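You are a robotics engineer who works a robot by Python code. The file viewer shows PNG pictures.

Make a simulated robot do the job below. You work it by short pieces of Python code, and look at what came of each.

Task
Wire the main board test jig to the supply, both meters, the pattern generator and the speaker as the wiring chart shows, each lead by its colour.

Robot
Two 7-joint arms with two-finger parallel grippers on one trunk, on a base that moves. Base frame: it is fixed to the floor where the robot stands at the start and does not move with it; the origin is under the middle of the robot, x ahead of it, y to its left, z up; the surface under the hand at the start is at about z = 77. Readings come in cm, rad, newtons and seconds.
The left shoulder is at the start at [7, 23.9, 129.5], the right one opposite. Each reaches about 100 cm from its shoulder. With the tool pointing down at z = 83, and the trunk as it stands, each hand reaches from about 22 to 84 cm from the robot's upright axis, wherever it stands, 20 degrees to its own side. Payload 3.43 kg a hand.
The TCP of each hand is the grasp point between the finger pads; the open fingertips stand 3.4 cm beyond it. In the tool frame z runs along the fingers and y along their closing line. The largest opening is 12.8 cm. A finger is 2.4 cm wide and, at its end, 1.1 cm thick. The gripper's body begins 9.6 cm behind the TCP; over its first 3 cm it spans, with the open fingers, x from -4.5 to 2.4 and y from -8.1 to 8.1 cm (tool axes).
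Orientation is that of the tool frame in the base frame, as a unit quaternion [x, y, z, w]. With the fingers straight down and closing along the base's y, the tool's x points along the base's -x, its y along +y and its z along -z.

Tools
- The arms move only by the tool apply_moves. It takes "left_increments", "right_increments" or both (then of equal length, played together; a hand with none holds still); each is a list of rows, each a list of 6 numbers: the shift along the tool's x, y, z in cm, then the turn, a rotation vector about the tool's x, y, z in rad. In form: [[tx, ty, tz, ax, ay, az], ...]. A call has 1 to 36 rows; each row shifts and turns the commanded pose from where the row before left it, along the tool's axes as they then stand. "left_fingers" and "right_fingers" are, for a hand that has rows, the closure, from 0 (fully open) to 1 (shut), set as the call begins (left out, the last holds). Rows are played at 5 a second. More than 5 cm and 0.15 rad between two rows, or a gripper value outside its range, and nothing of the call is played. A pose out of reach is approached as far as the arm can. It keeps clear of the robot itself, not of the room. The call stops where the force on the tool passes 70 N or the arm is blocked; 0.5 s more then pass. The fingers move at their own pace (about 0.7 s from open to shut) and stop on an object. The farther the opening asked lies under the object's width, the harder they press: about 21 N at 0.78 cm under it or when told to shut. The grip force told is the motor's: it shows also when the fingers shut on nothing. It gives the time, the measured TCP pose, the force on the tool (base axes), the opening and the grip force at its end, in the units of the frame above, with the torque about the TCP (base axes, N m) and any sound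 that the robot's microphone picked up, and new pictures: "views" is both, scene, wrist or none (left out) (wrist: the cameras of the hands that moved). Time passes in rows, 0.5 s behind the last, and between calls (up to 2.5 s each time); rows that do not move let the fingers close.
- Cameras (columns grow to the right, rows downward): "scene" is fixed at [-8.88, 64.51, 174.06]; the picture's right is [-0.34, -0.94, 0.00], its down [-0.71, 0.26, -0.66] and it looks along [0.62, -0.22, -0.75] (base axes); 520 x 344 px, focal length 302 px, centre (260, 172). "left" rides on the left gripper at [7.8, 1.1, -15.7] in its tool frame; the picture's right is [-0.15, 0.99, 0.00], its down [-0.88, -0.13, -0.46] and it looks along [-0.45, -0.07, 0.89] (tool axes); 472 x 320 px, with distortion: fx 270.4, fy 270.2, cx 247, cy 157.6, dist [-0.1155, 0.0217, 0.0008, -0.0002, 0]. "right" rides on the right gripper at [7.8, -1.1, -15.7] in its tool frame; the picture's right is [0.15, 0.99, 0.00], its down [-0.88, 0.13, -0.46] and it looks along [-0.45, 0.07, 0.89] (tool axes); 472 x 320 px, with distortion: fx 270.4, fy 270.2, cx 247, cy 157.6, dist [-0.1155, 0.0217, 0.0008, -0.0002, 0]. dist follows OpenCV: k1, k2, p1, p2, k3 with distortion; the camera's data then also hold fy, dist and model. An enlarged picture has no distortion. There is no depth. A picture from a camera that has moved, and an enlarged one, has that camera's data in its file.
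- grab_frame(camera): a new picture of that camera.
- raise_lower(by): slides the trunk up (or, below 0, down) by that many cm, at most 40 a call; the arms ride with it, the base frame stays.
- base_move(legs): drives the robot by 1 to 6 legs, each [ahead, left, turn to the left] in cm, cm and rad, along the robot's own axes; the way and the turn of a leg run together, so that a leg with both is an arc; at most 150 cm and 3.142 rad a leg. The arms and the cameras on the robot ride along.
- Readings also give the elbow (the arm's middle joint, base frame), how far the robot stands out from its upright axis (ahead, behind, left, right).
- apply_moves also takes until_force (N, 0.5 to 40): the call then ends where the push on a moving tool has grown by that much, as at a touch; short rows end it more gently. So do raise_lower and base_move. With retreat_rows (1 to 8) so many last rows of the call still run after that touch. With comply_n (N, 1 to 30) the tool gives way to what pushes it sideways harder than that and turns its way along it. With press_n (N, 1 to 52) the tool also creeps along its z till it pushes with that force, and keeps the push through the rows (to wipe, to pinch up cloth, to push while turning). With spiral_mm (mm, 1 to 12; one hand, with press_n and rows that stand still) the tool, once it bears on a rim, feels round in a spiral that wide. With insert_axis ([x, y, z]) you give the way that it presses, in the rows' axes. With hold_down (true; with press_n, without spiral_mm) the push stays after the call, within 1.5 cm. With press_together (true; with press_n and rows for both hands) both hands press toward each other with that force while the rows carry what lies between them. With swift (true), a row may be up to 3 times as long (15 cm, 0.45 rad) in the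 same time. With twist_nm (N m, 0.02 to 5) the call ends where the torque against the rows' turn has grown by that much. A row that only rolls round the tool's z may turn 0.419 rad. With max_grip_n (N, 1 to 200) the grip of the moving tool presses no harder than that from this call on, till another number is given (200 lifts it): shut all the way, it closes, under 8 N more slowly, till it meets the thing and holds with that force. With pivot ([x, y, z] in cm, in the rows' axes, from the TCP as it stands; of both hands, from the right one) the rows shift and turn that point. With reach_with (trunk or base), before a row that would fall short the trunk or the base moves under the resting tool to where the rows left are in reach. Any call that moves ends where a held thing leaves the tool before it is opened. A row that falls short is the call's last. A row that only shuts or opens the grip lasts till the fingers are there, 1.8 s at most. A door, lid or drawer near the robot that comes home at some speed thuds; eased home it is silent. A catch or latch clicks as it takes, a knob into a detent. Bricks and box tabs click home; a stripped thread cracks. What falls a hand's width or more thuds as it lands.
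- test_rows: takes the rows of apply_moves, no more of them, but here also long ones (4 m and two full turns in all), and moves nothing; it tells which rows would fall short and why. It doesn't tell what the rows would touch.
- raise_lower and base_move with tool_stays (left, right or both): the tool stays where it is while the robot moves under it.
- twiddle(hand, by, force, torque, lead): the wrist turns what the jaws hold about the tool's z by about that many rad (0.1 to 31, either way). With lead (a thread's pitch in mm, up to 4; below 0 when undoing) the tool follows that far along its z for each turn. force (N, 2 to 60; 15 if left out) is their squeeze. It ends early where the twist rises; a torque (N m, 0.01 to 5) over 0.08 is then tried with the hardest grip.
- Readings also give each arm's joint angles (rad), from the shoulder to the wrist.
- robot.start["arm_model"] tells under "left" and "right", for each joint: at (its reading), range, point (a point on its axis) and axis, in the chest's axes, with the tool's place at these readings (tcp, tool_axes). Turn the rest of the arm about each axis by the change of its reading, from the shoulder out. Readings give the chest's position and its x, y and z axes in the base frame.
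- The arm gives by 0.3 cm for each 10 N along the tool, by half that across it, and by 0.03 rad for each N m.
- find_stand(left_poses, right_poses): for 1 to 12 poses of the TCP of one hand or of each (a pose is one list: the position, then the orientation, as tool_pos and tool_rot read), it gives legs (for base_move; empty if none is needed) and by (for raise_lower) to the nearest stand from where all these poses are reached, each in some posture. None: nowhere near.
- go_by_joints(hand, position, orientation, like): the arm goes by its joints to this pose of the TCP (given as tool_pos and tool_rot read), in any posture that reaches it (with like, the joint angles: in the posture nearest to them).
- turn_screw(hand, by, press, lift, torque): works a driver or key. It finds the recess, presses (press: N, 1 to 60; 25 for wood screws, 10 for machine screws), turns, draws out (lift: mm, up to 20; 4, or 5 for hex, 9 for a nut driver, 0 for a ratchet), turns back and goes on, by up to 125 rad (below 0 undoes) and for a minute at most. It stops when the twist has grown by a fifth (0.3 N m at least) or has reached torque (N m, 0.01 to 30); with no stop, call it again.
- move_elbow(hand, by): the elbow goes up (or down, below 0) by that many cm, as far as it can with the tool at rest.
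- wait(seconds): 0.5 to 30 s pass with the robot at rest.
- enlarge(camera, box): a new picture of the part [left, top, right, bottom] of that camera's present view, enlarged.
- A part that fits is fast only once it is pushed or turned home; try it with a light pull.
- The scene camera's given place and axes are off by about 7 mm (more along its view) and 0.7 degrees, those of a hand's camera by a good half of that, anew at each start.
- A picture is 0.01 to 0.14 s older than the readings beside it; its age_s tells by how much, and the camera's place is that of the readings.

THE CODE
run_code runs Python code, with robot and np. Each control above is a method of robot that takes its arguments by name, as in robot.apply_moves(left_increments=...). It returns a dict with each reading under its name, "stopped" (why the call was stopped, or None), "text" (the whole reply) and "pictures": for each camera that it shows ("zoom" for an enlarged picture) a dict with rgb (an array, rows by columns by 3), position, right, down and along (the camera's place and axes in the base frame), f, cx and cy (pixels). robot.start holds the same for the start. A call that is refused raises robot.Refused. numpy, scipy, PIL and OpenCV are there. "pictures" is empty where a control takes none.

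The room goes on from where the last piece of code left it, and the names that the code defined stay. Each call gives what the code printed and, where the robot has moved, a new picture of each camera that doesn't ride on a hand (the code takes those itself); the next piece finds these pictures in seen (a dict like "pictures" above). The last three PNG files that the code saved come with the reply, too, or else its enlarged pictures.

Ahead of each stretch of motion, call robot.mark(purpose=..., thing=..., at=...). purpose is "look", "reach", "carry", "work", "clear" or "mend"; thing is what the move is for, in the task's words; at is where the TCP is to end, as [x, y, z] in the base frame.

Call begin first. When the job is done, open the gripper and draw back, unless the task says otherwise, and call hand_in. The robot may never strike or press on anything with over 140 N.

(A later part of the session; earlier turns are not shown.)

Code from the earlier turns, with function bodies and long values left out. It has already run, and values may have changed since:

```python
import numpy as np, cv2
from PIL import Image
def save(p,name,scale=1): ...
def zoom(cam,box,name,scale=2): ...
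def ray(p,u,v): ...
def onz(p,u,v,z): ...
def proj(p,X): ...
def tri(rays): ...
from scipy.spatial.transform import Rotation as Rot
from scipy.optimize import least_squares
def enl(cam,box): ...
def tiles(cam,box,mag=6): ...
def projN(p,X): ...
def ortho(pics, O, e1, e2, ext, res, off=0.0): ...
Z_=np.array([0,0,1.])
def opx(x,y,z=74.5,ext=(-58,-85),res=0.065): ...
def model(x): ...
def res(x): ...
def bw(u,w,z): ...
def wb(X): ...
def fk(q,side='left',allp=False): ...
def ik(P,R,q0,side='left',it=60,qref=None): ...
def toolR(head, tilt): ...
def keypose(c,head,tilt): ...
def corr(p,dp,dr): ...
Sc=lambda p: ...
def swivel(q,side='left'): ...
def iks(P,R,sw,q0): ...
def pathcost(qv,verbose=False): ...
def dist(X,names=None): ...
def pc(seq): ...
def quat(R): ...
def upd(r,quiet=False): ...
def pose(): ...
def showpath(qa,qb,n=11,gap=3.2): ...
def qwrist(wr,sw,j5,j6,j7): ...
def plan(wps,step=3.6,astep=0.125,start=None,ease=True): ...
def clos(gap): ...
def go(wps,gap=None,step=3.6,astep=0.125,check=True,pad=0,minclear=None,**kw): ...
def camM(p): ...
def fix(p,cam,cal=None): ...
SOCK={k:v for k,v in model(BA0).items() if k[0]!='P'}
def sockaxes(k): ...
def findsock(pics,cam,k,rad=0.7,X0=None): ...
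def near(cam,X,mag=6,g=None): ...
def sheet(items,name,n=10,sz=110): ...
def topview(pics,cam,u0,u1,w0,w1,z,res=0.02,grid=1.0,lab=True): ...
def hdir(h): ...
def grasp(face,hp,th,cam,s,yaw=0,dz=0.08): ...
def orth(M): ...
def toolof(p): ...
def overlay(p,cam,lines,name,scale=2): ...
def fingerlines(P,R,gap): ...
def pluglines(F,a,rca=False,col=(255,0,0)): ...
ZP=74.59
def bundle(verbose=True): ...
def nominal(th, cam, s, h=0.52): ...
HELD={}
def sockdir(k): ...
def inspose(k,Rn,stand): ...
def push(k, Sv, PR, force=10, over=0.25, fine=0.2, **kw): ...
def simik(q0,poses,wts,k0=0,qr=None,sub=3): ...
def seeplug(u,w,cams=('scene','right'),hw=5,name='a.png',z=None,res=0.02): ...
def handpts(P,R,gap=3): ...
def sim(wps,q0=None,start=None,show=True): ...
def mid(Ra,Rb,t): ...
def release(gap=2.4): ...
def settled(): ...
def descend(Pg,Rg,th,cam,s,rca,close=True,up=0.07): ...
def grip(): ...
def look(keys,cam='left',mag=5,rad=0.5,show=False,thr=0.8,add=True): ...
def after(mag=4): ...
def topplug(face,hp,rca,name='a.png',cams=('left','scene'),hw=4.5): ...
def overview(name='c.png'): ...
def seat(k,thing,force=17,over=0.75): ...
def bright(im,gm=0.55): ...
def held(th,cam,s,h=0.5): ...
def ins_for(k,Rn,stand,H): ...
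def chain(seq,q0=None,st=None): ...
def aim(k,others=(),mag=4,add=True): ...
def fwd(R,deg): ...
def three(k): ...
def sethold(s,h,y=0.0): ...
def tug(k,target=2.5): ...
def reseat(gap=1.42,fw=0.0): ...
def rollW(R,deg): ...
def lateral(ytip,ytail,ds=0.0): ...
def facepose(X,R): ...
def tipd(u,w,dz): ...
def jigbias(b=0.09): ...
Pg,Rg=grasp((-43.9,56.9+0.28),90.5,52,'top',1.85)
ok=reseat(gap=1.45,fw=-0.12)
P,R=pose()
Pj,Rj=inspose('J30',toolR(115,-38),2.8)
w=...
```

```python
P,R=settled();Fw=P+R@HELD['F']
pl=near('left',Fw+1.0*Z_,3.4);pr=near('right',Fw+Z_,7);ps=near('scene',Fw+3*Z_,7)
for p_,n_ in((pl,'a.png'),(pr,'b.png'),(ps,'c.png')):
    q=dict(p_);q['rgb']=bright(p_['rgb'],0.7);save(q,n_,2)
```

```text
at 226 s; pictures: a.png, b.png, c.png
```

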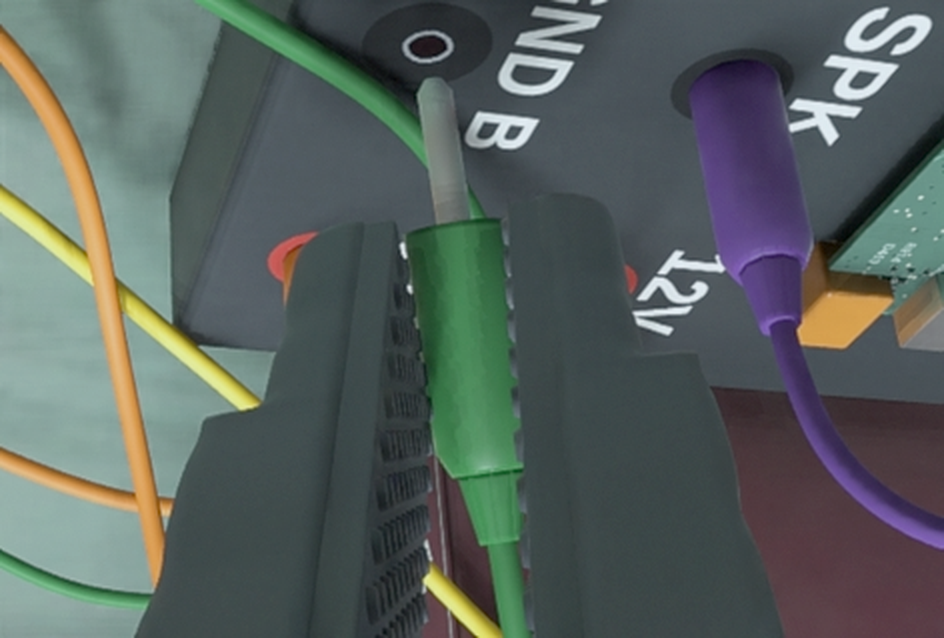

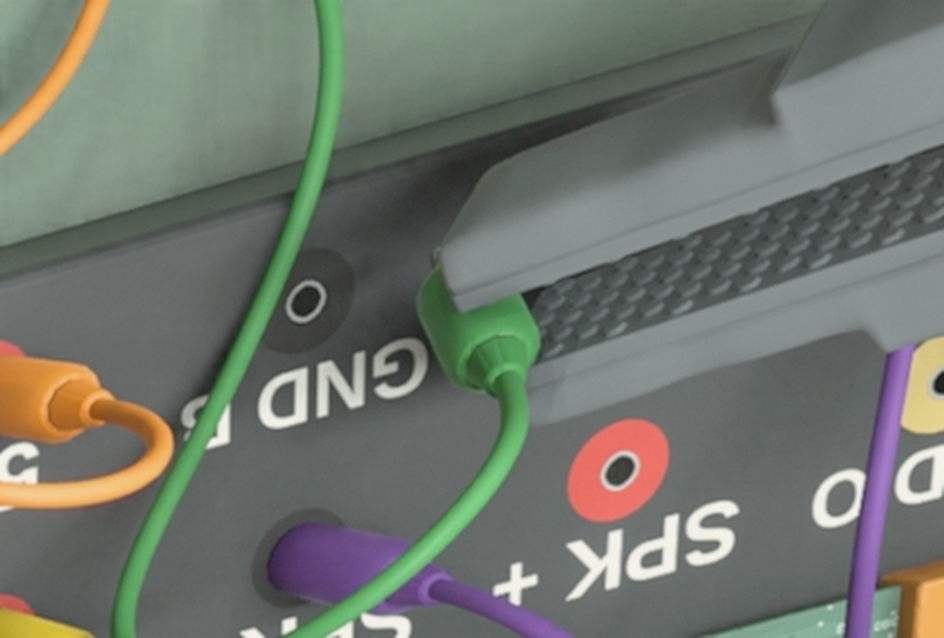

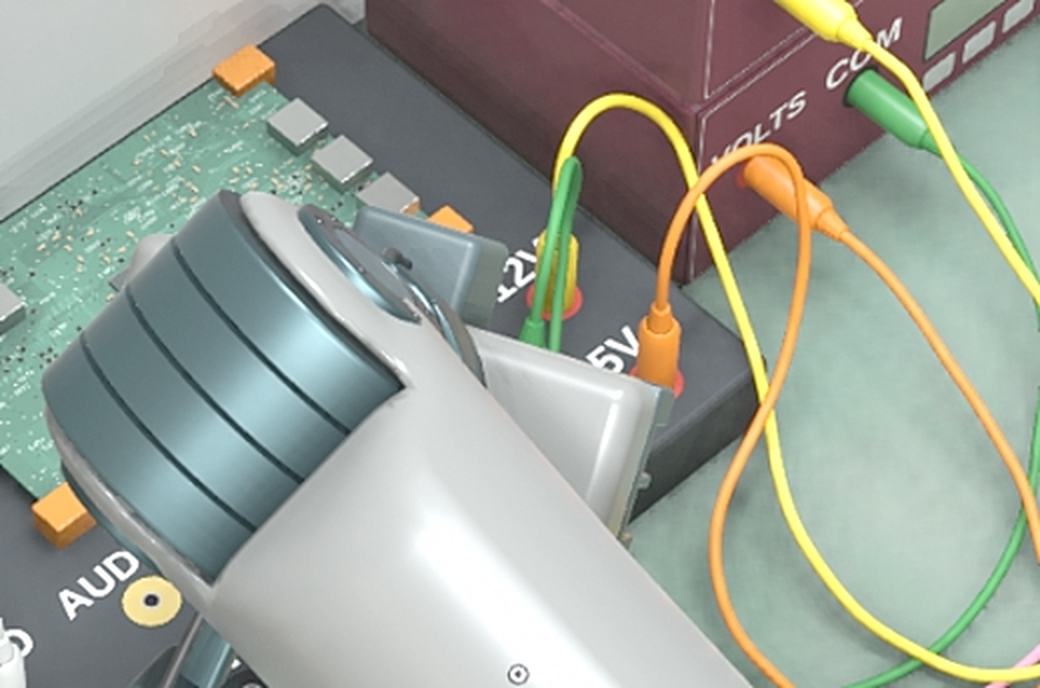

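```python
def fitheld(obs,PR,pin=1.68):
    P,R=PR
    def f(x):
        F=x[:3];a=np.array([np.sin(x[3])*np.cos(x[4]),np.sin(x[4]),np.cos(x[3])*np.cos(x[4])]);r=[]
        for p_,cam,s_,u,v in obs:
            r+=list((proj(fix(p_,cam),P+R@(F-s_*a))+.5)*2-.5-[u,v])
        G=F-2.0*a
        return np.r_[np.array(r)/4,(G[1]+0.03)/0.04,x[4]/0.02]
    a0=HELD['a'];s=least_squares(f,np.r_[HELD['F'],np.arctan2(a0[0],a0[2]),0]);x=s.x
    a=np.array([np.sin(x[3])*np.cos(x[4]),np.sin(x[4]),np.cos(x[3])*np.cos(x[4])])
    print('cost',round(s.cost,1),'F',x[:3].round(2),'angle',np.degrees(x[3:]).round(1),'grip centre',(x[:3]-2.0*a).round(2),'was',(HELD['F']-2*HELD['a']).round(2));return x[:3],a
PR=toolof(pl)
Fn,an=fitheld([(pl,'left',-1.68,434,78),(pl,'left',0,456,228),(pl,'left',2.85,489,473),(pl,'left',3.67,503,542),(pr,'right',3.67,506,383),(pr,'right',2.85,497,362)],PR)
overlay(pl,'left',pluglines(PR[0]+PR[1]@Fn,PR[1]@an),'a.png')
def checkplugs(keys,name='b.png',cam='scene',pics=None,sz=260):
    ims=[]
    for k in keys:
        n=sockdir(k);p_=near(cam,SOCK[k]-1.5*n,6)
        if p_ is None: continue
        q=dict(p_);q['rgb']=bright(p_['rgb'],0.75)
        im=overlay(q,cam,pluglines(SOCK[k],n,k in('J01','J11','L01','L11'))[:4:3],None,3)
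        c=((proj(fix(p_,cam),SOCK[k]-1.6*n)+.5)*3).astype(int);h=sz//2
        im=np.pad(im,((h,h),(h,h),(0,0)))[c[1]:c[1]+sz,c[0]:c[0]+sz].copy();cv2.putText(im,k,(3,14),0,0.5,(255,255,0));ims.append(im)
    n=min(len(ims),4)
    while len(ims)%n: ims.append(np.zeros_like(ims[0]))
    Image.fromarray(np.vstack([np.hstack(ims[i:i+n]) for i in range(0,len(ims),n)])).save(name)
checkplugs(['L01','J01','L12','M01','M00','M10','J40','J41'])
```

```text
cost 1.3 F [ 0.85 -0.07  4.08] angle [62.5 -0.6] grip centre [-0.92 -0.05  3.15] was [-0.83 -0.05  3.02]
at 226 s; pictures: a.png, b.png
```

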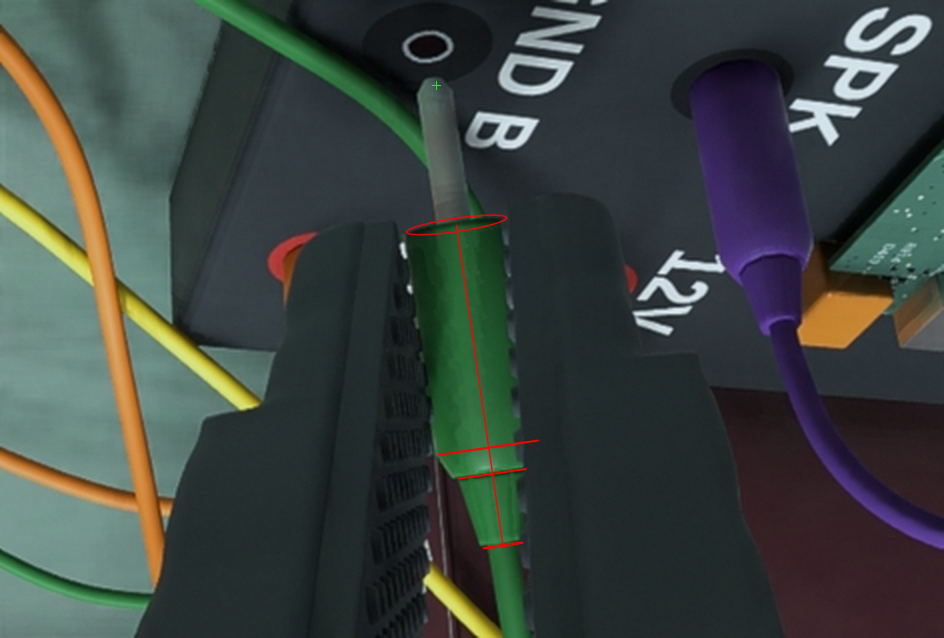

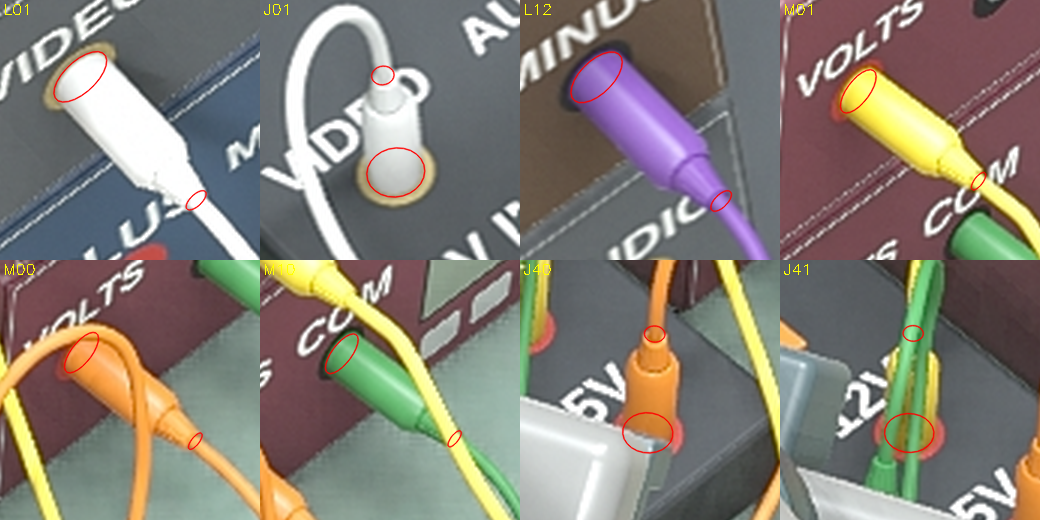

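```python
Pg,Rg=grasp((-24.5,58.6),90,50,'top',1.9)
P,R=pose()
w=[(P+bw(-1,-2,2.5),R),(Pg+bw(1,1.5,7),fwd(mid(R,Rg,0.6),5)),(Pg+bw(0,0,3.5),Rg),(Pg+bw(0,0,1.8),Rg)]
sim(w)
robot.mark(purpose='mend',thing='green plug pivoted in the fingers',at=Pg.round(1).tolist())
r=go(w,minclear=0.7)
P,R=settled();p=near('left',P+3*R[:,2],2.5);overlay(p,'left',pluglines(P+R@Fn,R@an),'a.png');overview();save(near('right',bw(-10,60,77),2),'b.png',2)
```

```text
sim rows 16 q [ 0.29  0.34 -0.52  1.27 -0.19 -2.   -0.87] sw [21, 26, 30, 33, 36, 38] 38 limit margin -0.04 j 6 |j6|min 1.42 forearm-rack 25.7 other 12.2 hand 4.3 jig
t 229.4 stop: None | tcp [-20.71  58.61  78.96] F [-1.5  0.   0.2] gap 1.07 20.6 | q [ 0.23  0.22 -0.3   1.29 -0.45 -1.96 -1.04] el [-22.  32. 101.] chest z 141.42
   > left joints allow a turn about the tool's z of: [2.094, -3.491]
   rows 16 clear 4.6 jig err [ 0.06  0.01 -0.02] 0.39 swivel 23
at 229 s; pictures: scene, a.png, c.png, b.png
```

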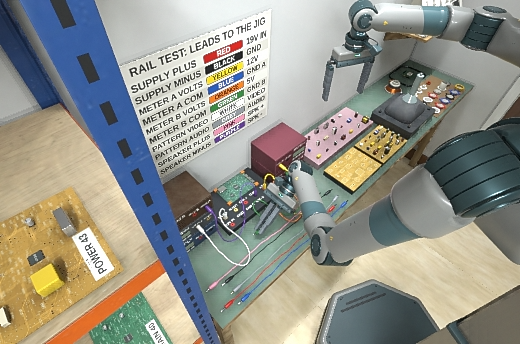

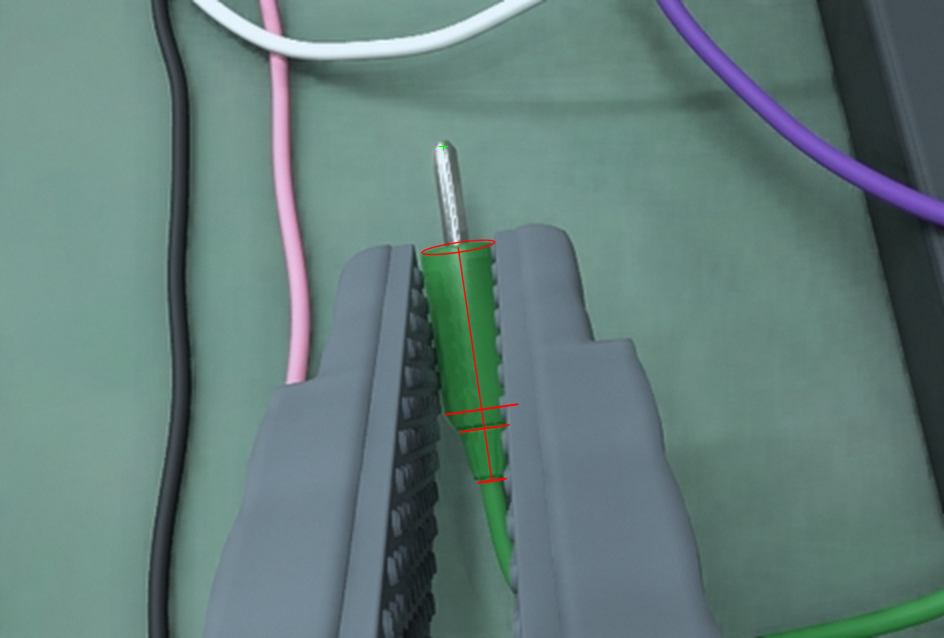

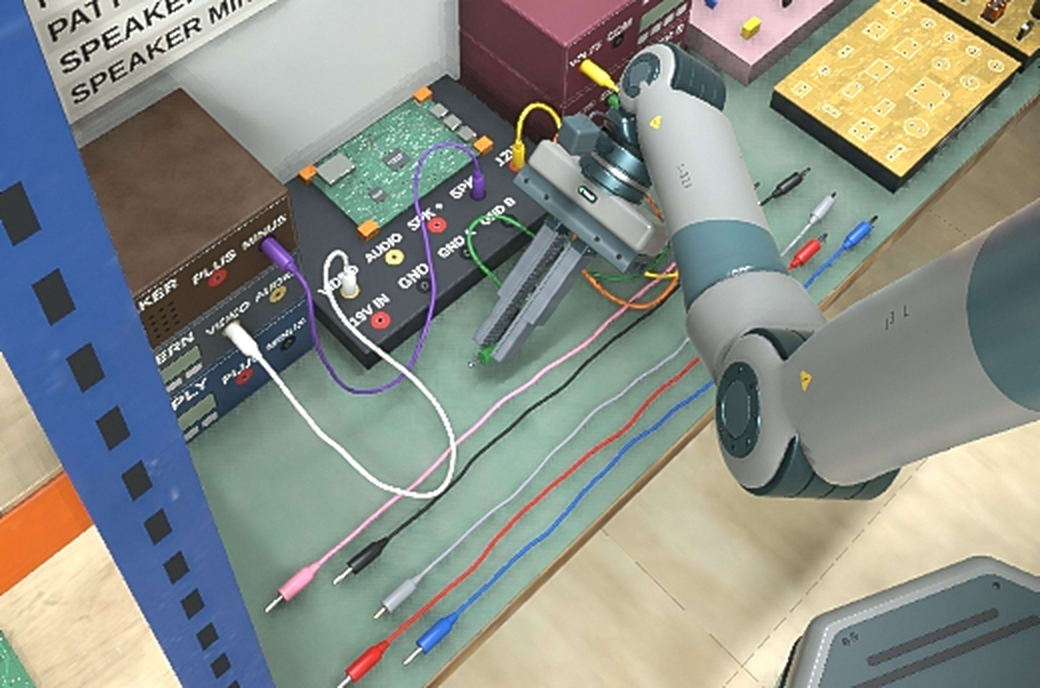

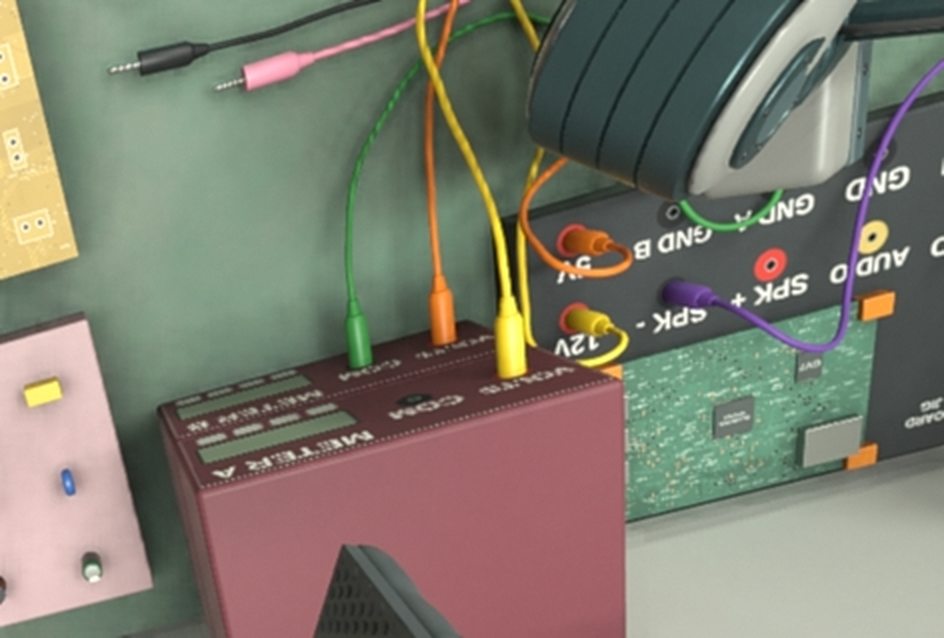

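```python
P,R=pose();dn=R.T@(-Z_)
r=upd(robot.apply_moves(left_increments=[[*(dn*0.3),0,0,0]]*3+[[*(dn*0.15),0,0,0]]*3,until_force=2.0))
P,R=pose();print('corner',wb(P+R@[-1.2,0,3.4]))
r=upd(robot.apply_moves(left_increments=[[0]*6]*2+[[*(dn*0.1),0,0,0]]*11+[[*(-dn*0.05),0,0,0]],left_fingers=clos(1.5),until_force=2.5,retreat_rows=1))
P,R=settled();print('corner',wb(P+R@[-1.2,0,3.4]))
HELD.update(held(50,'top',1.9,0.53));p=near('left',P+3*R[:,2],4);overlay(p,'left',pluglines(P+R@HELD['F'],R@HELD['a']),'a.png');pass
```

```text
t 231.4 stop: stopped in row 6 (left hand): the force on the tool changed by as much as was asked; the commanded pose now lies on the row's line, as far along as the tool got | tcp [-20.67  58.5   77.72] F [-0.2  0.1  1.4] gap 1.07 21.2 | q [ 0.23  0.22 -0.3   1.25 -0.45 -1.93 -1.02] el [-22.  31. 101.] chest z 141.42
   > left joints allow a turn about the tool's z of: [2.793, -3.665]
   > stopped in row 6 (left hand): the force on the tool changed by as much as was asked; the commanded pose now lies on the row's line, as far along as the tool got
corner [-22.505  58.477  74.614]
t 234.7 stop: None | tcp [-20.6   58.5   77.21] F [ 0.6 -0.2 -0.3] gap 1.45 0.6 | q [ 0.24  0.21 -0.3   1.22 -0.45 -1.91 -1.01] el [-21.  31. 101.] chest z 141.42
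   > left joints allow a turn about the tool's z of: [2.793, -3.84]
   > a touch in row 12; it went on from row 14
corner [-22.55   58.645  73.919]
at 235 s; pictures: scene, a.png
```

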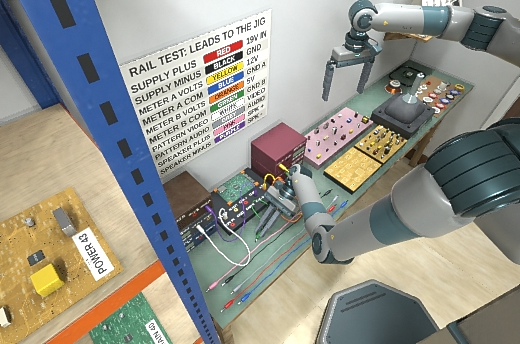

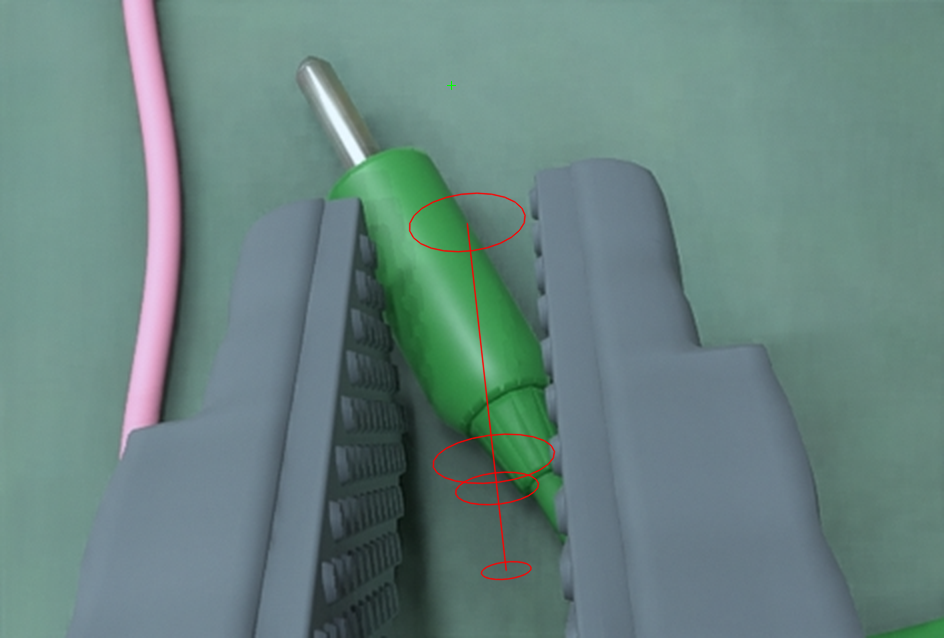

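```python
pf=fix(p,'left')
T_=wb(onz(pf,(312+.5)/2-.5,(62+.5)/2-.5,ZP));B_=wb(onz(pf,(537+.5)/2-.5,(483+.5)/2-.5,ZP));d=T_-B_;L_=np.linalg.norm(d);hp=np.degrees(np.arctan2(-d[0],d[1]));face=T_-d/L_*1.68
print(T_,B_,L_,hp,face);topplug(face[:2],hp,False,cams=('left','scene'))
```

```text
[-26.48   57.244  74.59 ] [-21.54   59.039  74.59 ] 5.256370432006018 109.97106343811926 [-24.901  57.817  74.59 ]
at 235 s; pictures: a.png
```

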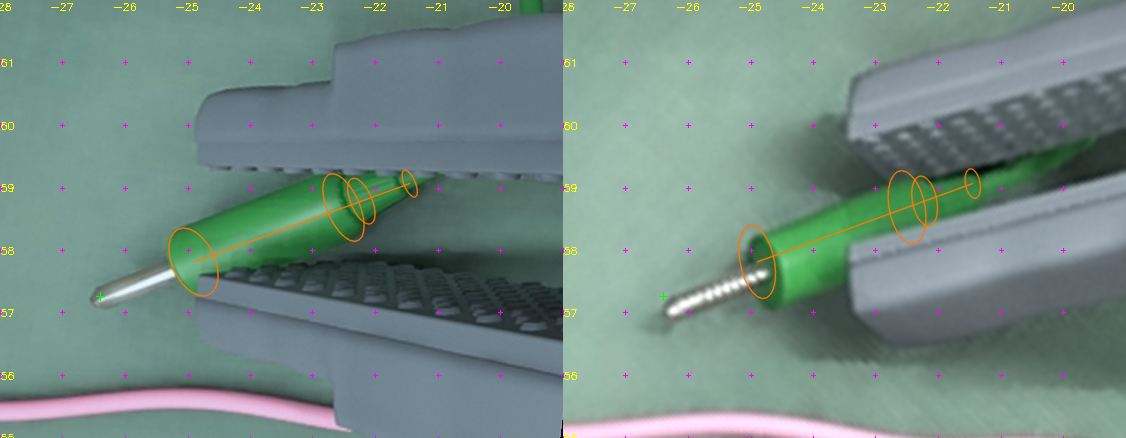

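```python
P,R=pose();d=R.T@bw(-0.58,-0.18,0.0)
r=upd(robot.apply_moves(left_increments=[[*(d/2),0,0,0]]*2))
print(grip())
```

```text
t 235.6 stop: None | tcp [-21.18  58.47  77.15] F [0.9 0.4 0.7] gap 1.45 0.1 | q [ 0.23  0.22 -0.29  1.24 -0.44 -1.92 -1.01] el [-21.  31. 101.] chest z 141.42
   > left joints allow a turn about the tool's z of: [2.793, -3.84]
gap 1.07 21.0 [-0.7  0.2 -0.1]
True
at 236 s; pictures: scene, a.png
```

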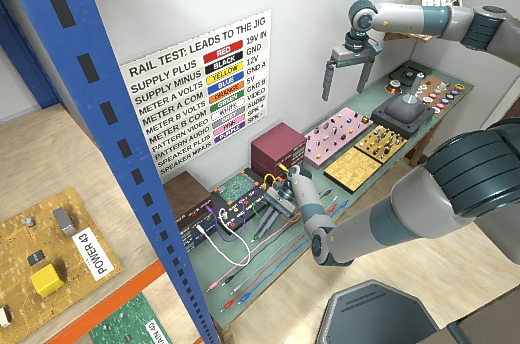

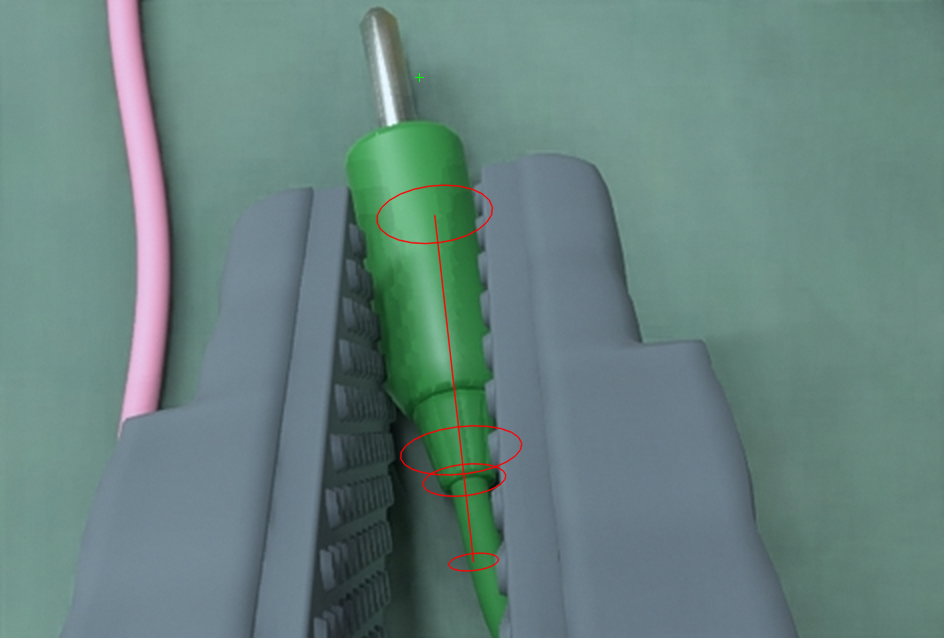

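```python
P,R=pose()
r=upd(robot.apply_moves(left_increments=[[*(R.T@Z_*0.1),0,0,0]],left_fingers=clos(3.0)))
P,R=settled();p=near('left',P+3.5*R[:,2],3);save(p,'a.png',2);topplug((-25.5,58.2),105,False,'b.png',cams=('left','scene'));overview()
```

```text
t 236.7 stop: None | tcp [-21.16  58.47  77.16] F [ 0.7 -0.8 -0.1] gap 2.97 0.2 | q [ 0.23  0.22 -0.3   1.24 -0.45 -1.92 -1.01] el [-21.  31. 101.] chest z 141.42
   > left joints allow a turn about the tool's z of: [2.793, -3.84]
at 237 s; pictures: scene, a.png, b.png, c.png
```

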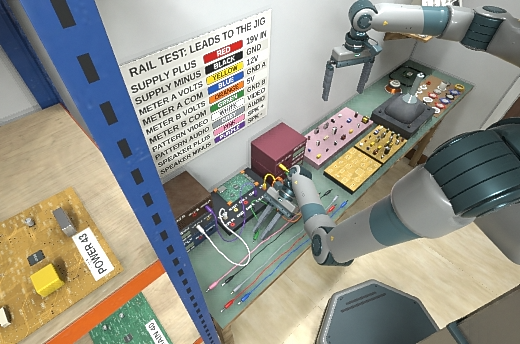

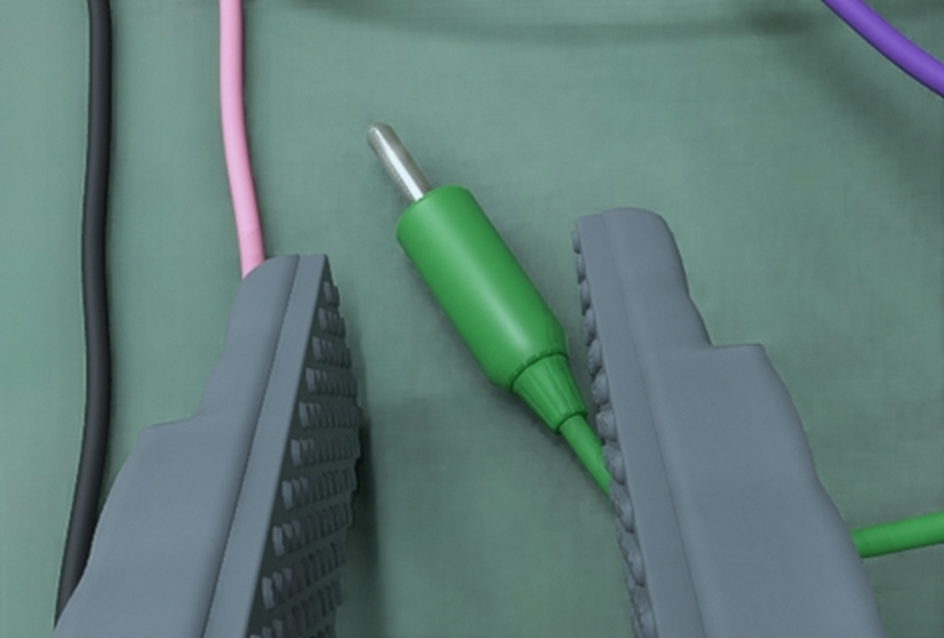

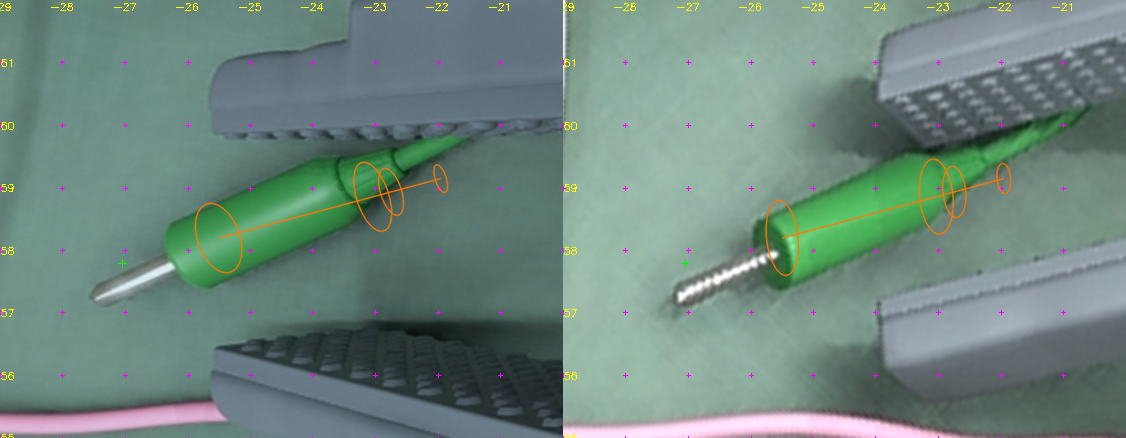

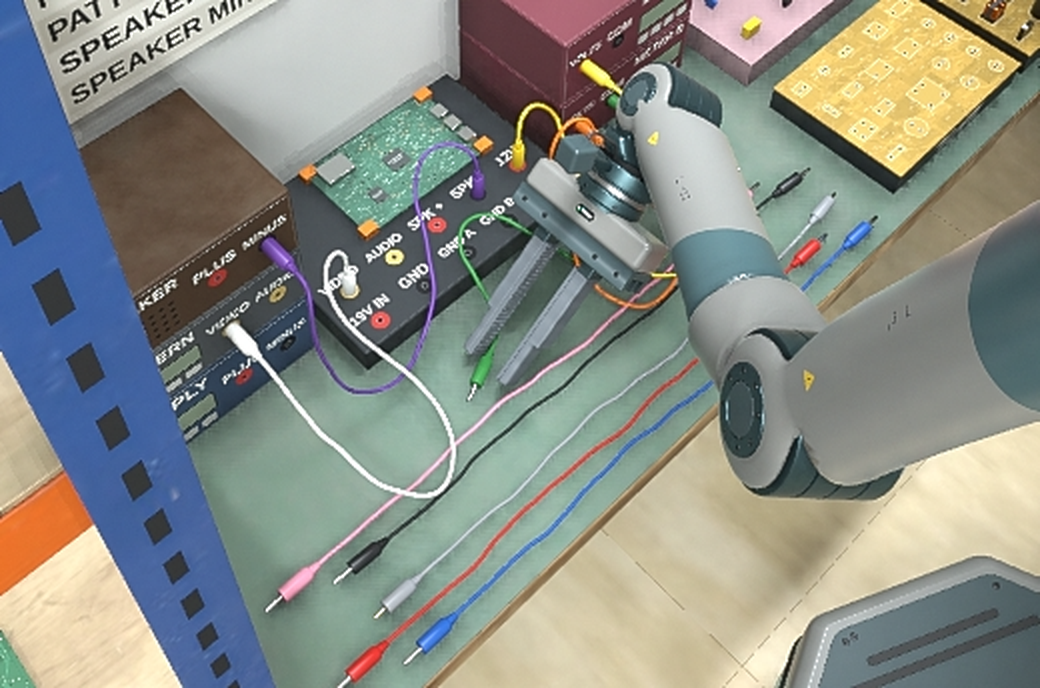

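```python
import inspect
topplug((-25.95,57.9),115,False,'a.png')
save(robot.grab_frame(camera='left')['pictures']['left'],'b.png',2)
overview()
P,R=pose();print(wb(P),[wb(R[:,i]).round(2) for i in range(3)])
```

```text
[-21.161  58.465  77.16 ] [array([-0.64, -0.  ,  0.77]), array([-0.,  1.,  0.]), array([-0.77, -0.  , -0.64])]
at 237 s; pictures: a.png, b.png, c.png
```

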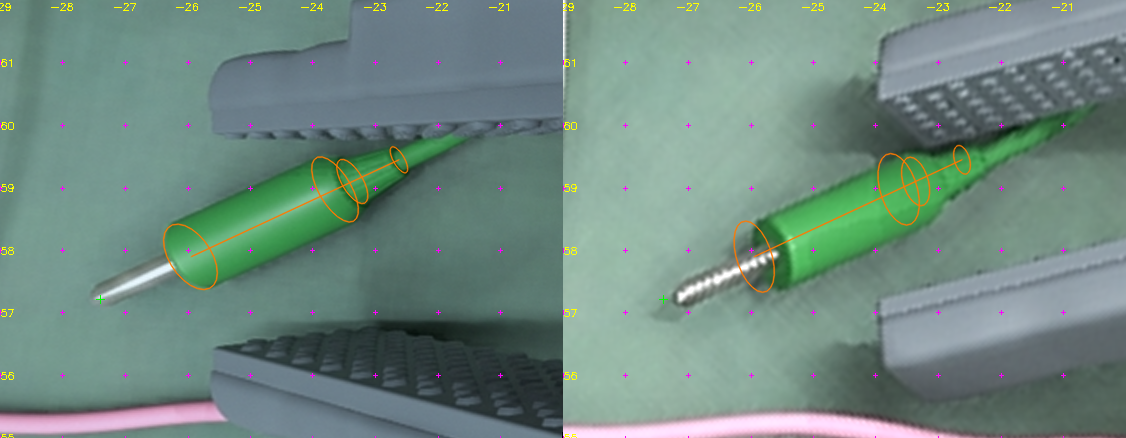

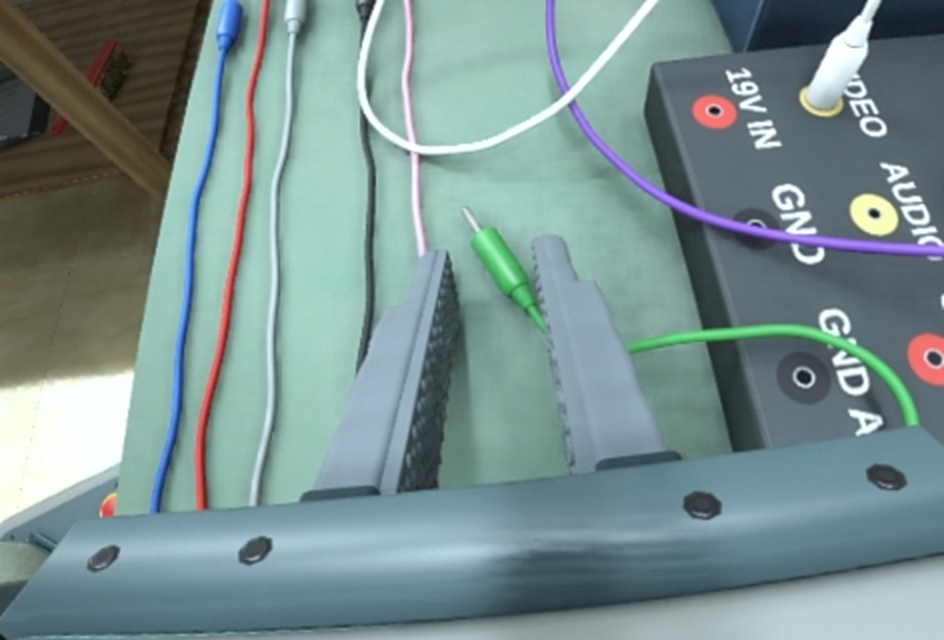

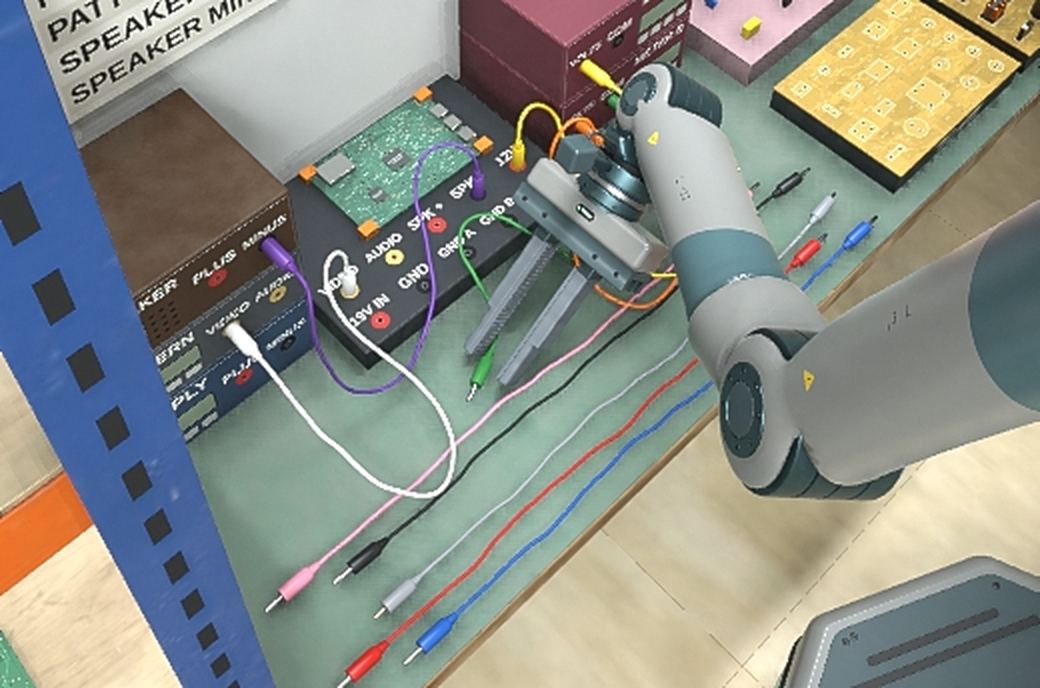

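```python
Pg,Rg=grasp((-25.92,57.9),115,50,'top',1.75,yaw=-14)
print(wb(Pg));q,_=sim([(Pg+0.25*Z_,Rg)])
robot.mark(purpose='mend',thing='green lead, plug for GND B',at=Pg.round(1).tolist())
P,R=settled();dR=Rot.from_matrix(R.T@Rg).as_rotvec();d=Pg+0.25*Z_-P;rows=[];Rc=R
for i in range(4):
    rows.append([*(Rc.T@(d/4)),*(dR/4)]);Rc=Rc@Rot.from_rotvec(dR/4).as_matrix()
dn=Rc.T@(-Z_);rows+=[[*(dn*0.09),0,0,0]]*8+[[*(-dn*0.07),0,0,0]]
r=upd(robot.apply_moves(left_increments=rows,until_force=2.2,retreat_rows=1))
P,R=settled();C=wb(P+R@[-1.2,0,3.4]);print('corner',C.round(2),'err',wb(P-Pg).round(2))
topplug((-25.92,57.9),115,False,'b.png')
```

```text
[-22.534  58.989  77.185]
sim rows 3 q [ 0.3   0.2  -0.2   1.1  -0.42 -1.94 -0.93] sw [23, 21, 21] 21 limit margin 0.07 j 6 |j6|min 1.91 forearm-rack 35.8 other 8.6 hand 4.1 jig
t 240.0 stop: None | tcp [-22.45  58.85  77.11] F [ 0.3  0.1 -0.5] gap 2.97 0.0 | q [ 0.29  0.2  -0.21  1.12 -0.42 -1.94 -0.93] el [-20.  33. 102.] chest z 141.41
   > left joints allow a turn about the tool's z of: [2.618, -4.189]
   > a touch in row 10; it went on from row 13
corner [-24.19  58.64  74.06] err [ 0.14 -0.   -0.02]
at 240 s; pictures: scene, b.png
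```

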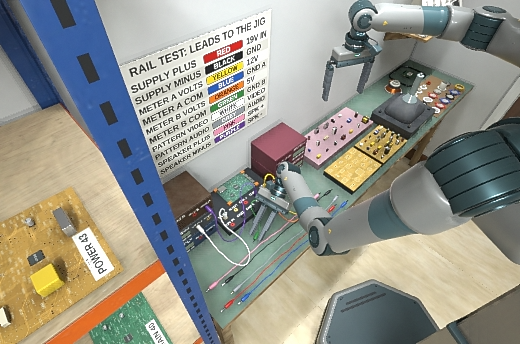

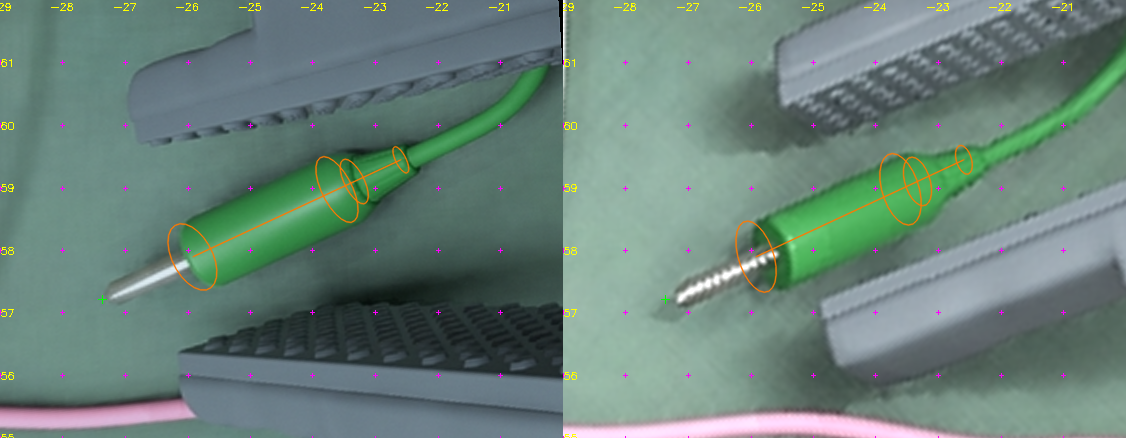

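```python
HELD.update(held(50,'top',1.75,0.53));print(grip())
```

```text
gap 1.05 21.4 [0.1 0.8 1. ]
True
at 241 s; pictures: scene, a.png
```

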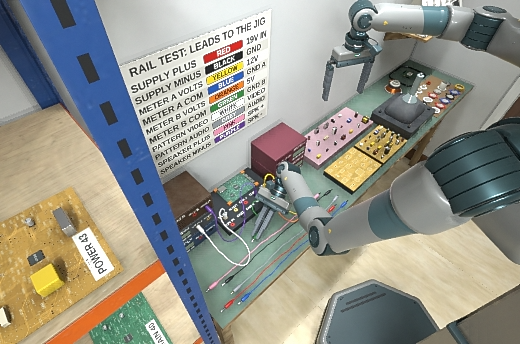

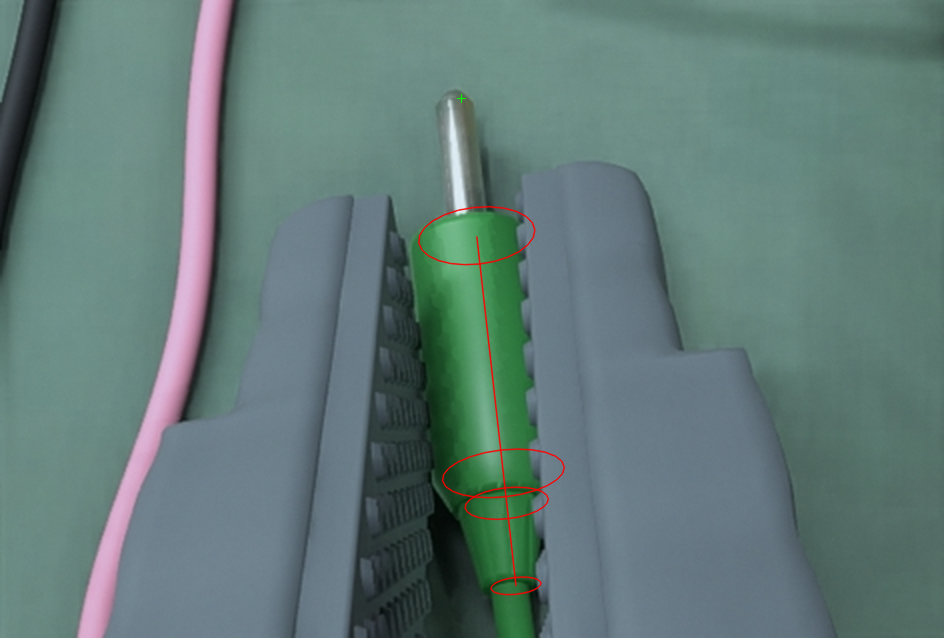

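```python
sethold(1.72,0.53,-0.08)
P,R=pose()
for hd in (105,115,125):
    Pe,Re=inspose('J30',toolR(hd,-40),3.0)
    R1=mid(R,Re,0.15);R2=mid(R,Re,0.6)
    wps=[facepose((-24.6,58.4,76.6),R1),facepose((-19.5,62.5,80.5),R2),facepose((-15.0,66.3,80.6),mid(R,Re,0.92)),(Pe,Re)]
    print(hd,wb(Pe).round(1));sim(wps)
pr=near('right',SOCK['J30']+bw(0,-5,1),3);save(pr,'b.png',2)
```

```text
105 [-15.2  66.7  83.6]
sim rows 14 q [ 0.2   0.16  0.62  1.44  0.72 -1.63 -1.45] sw [20, 19, 16, 13, 10, 7, 3] 1 limit margin 0.04 j 6 |j6|min 1.63 forearm-rack 26.1 other 9.4 hand 2.9 jig
115 [-15.1  66.2  83.6]
sim rows 14 q [ 0.15  0.11  0.64  1.54  0.68 -1.55 -1.31] sw [20, 18, 15, 12, 9, 5, 1] 0 limit margin 0.05 j 6 |j6|min 1.55 forearm-rack 27.2 other 9.6 hand 2.9 jig
125 [-14.9  65.8  83.6]
sim rows 14 q [ 0.1   0.05  0.64  1.63  0.62 -1.46 -1.17] sw [20, 18, 14, 11, 7, 4, 0] -2 limit margin 0.05 j 6 |j6|min 1.46 forearm-rack 28.6 other 9.6 hand 2.9 jig
at 241 s; pictures: b.png
```

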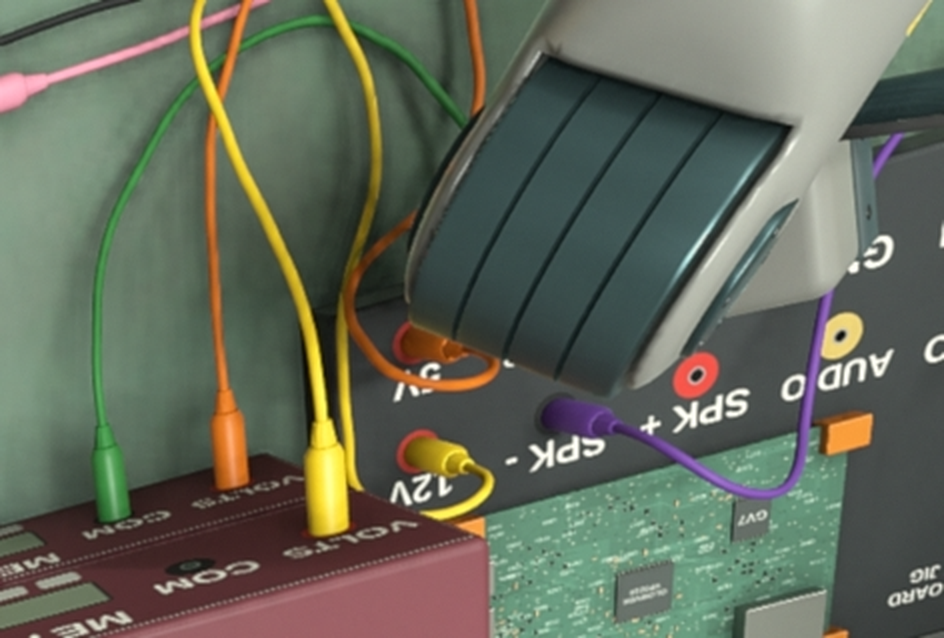

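```python
P,R=pose()
Pe,Re=inspose('J30',toolR(116,-40),3.0)
wps=[facepose((-25.0,58.3,76.8),mid(R,Re,0.15)),facepose((-20.0,62.3,80.6),mid(R,Re,0.6)),facepose((-15.2,66.3,80.6),mid(R,Re,0.92)),(Pe,Re)]
robot.mark(purpose='carry',thing='green lead, plug for GND B',at=Pe.round(1).tolist())
go(wps,minclear=1.5)
aim('J30',['J20','J21']);overview()
save(robot.grab_frame(camera='left')['pictures']['left'],'b.png',2)
```

```text
t 244.0 stop: None | tcp [-15.18  66.26  83.71] F [-0.2  0.3  0. ] gap 1.05 20.9 | q [ 0.13  0.1   0.64  1.56  0.69 -1.54 -1.3 ] el [-21.  26. 100.] chest z 141.42
   > left joints allow a turn about the tool's z of: [2.269, -5.76]
   rows 14 clear 2.9 jig err [-0.12  0.07  0.13] 0.54 swivel 0
J30 0.98 [-0.17 -0.09  0.  ] | J20 0.98 [-0.14 -0.1   0.  ] | J21 0.89 [-0.14 -0.12  0.  ] | 
offset [-0.17 -0.09  0.  ] lat [-0.14 -0.21  0.  ] dist 3.1 axis [ 0.004  0.007 -1.   ]
at 244 s; pictures: scene, a.png, c.png, b.png
```

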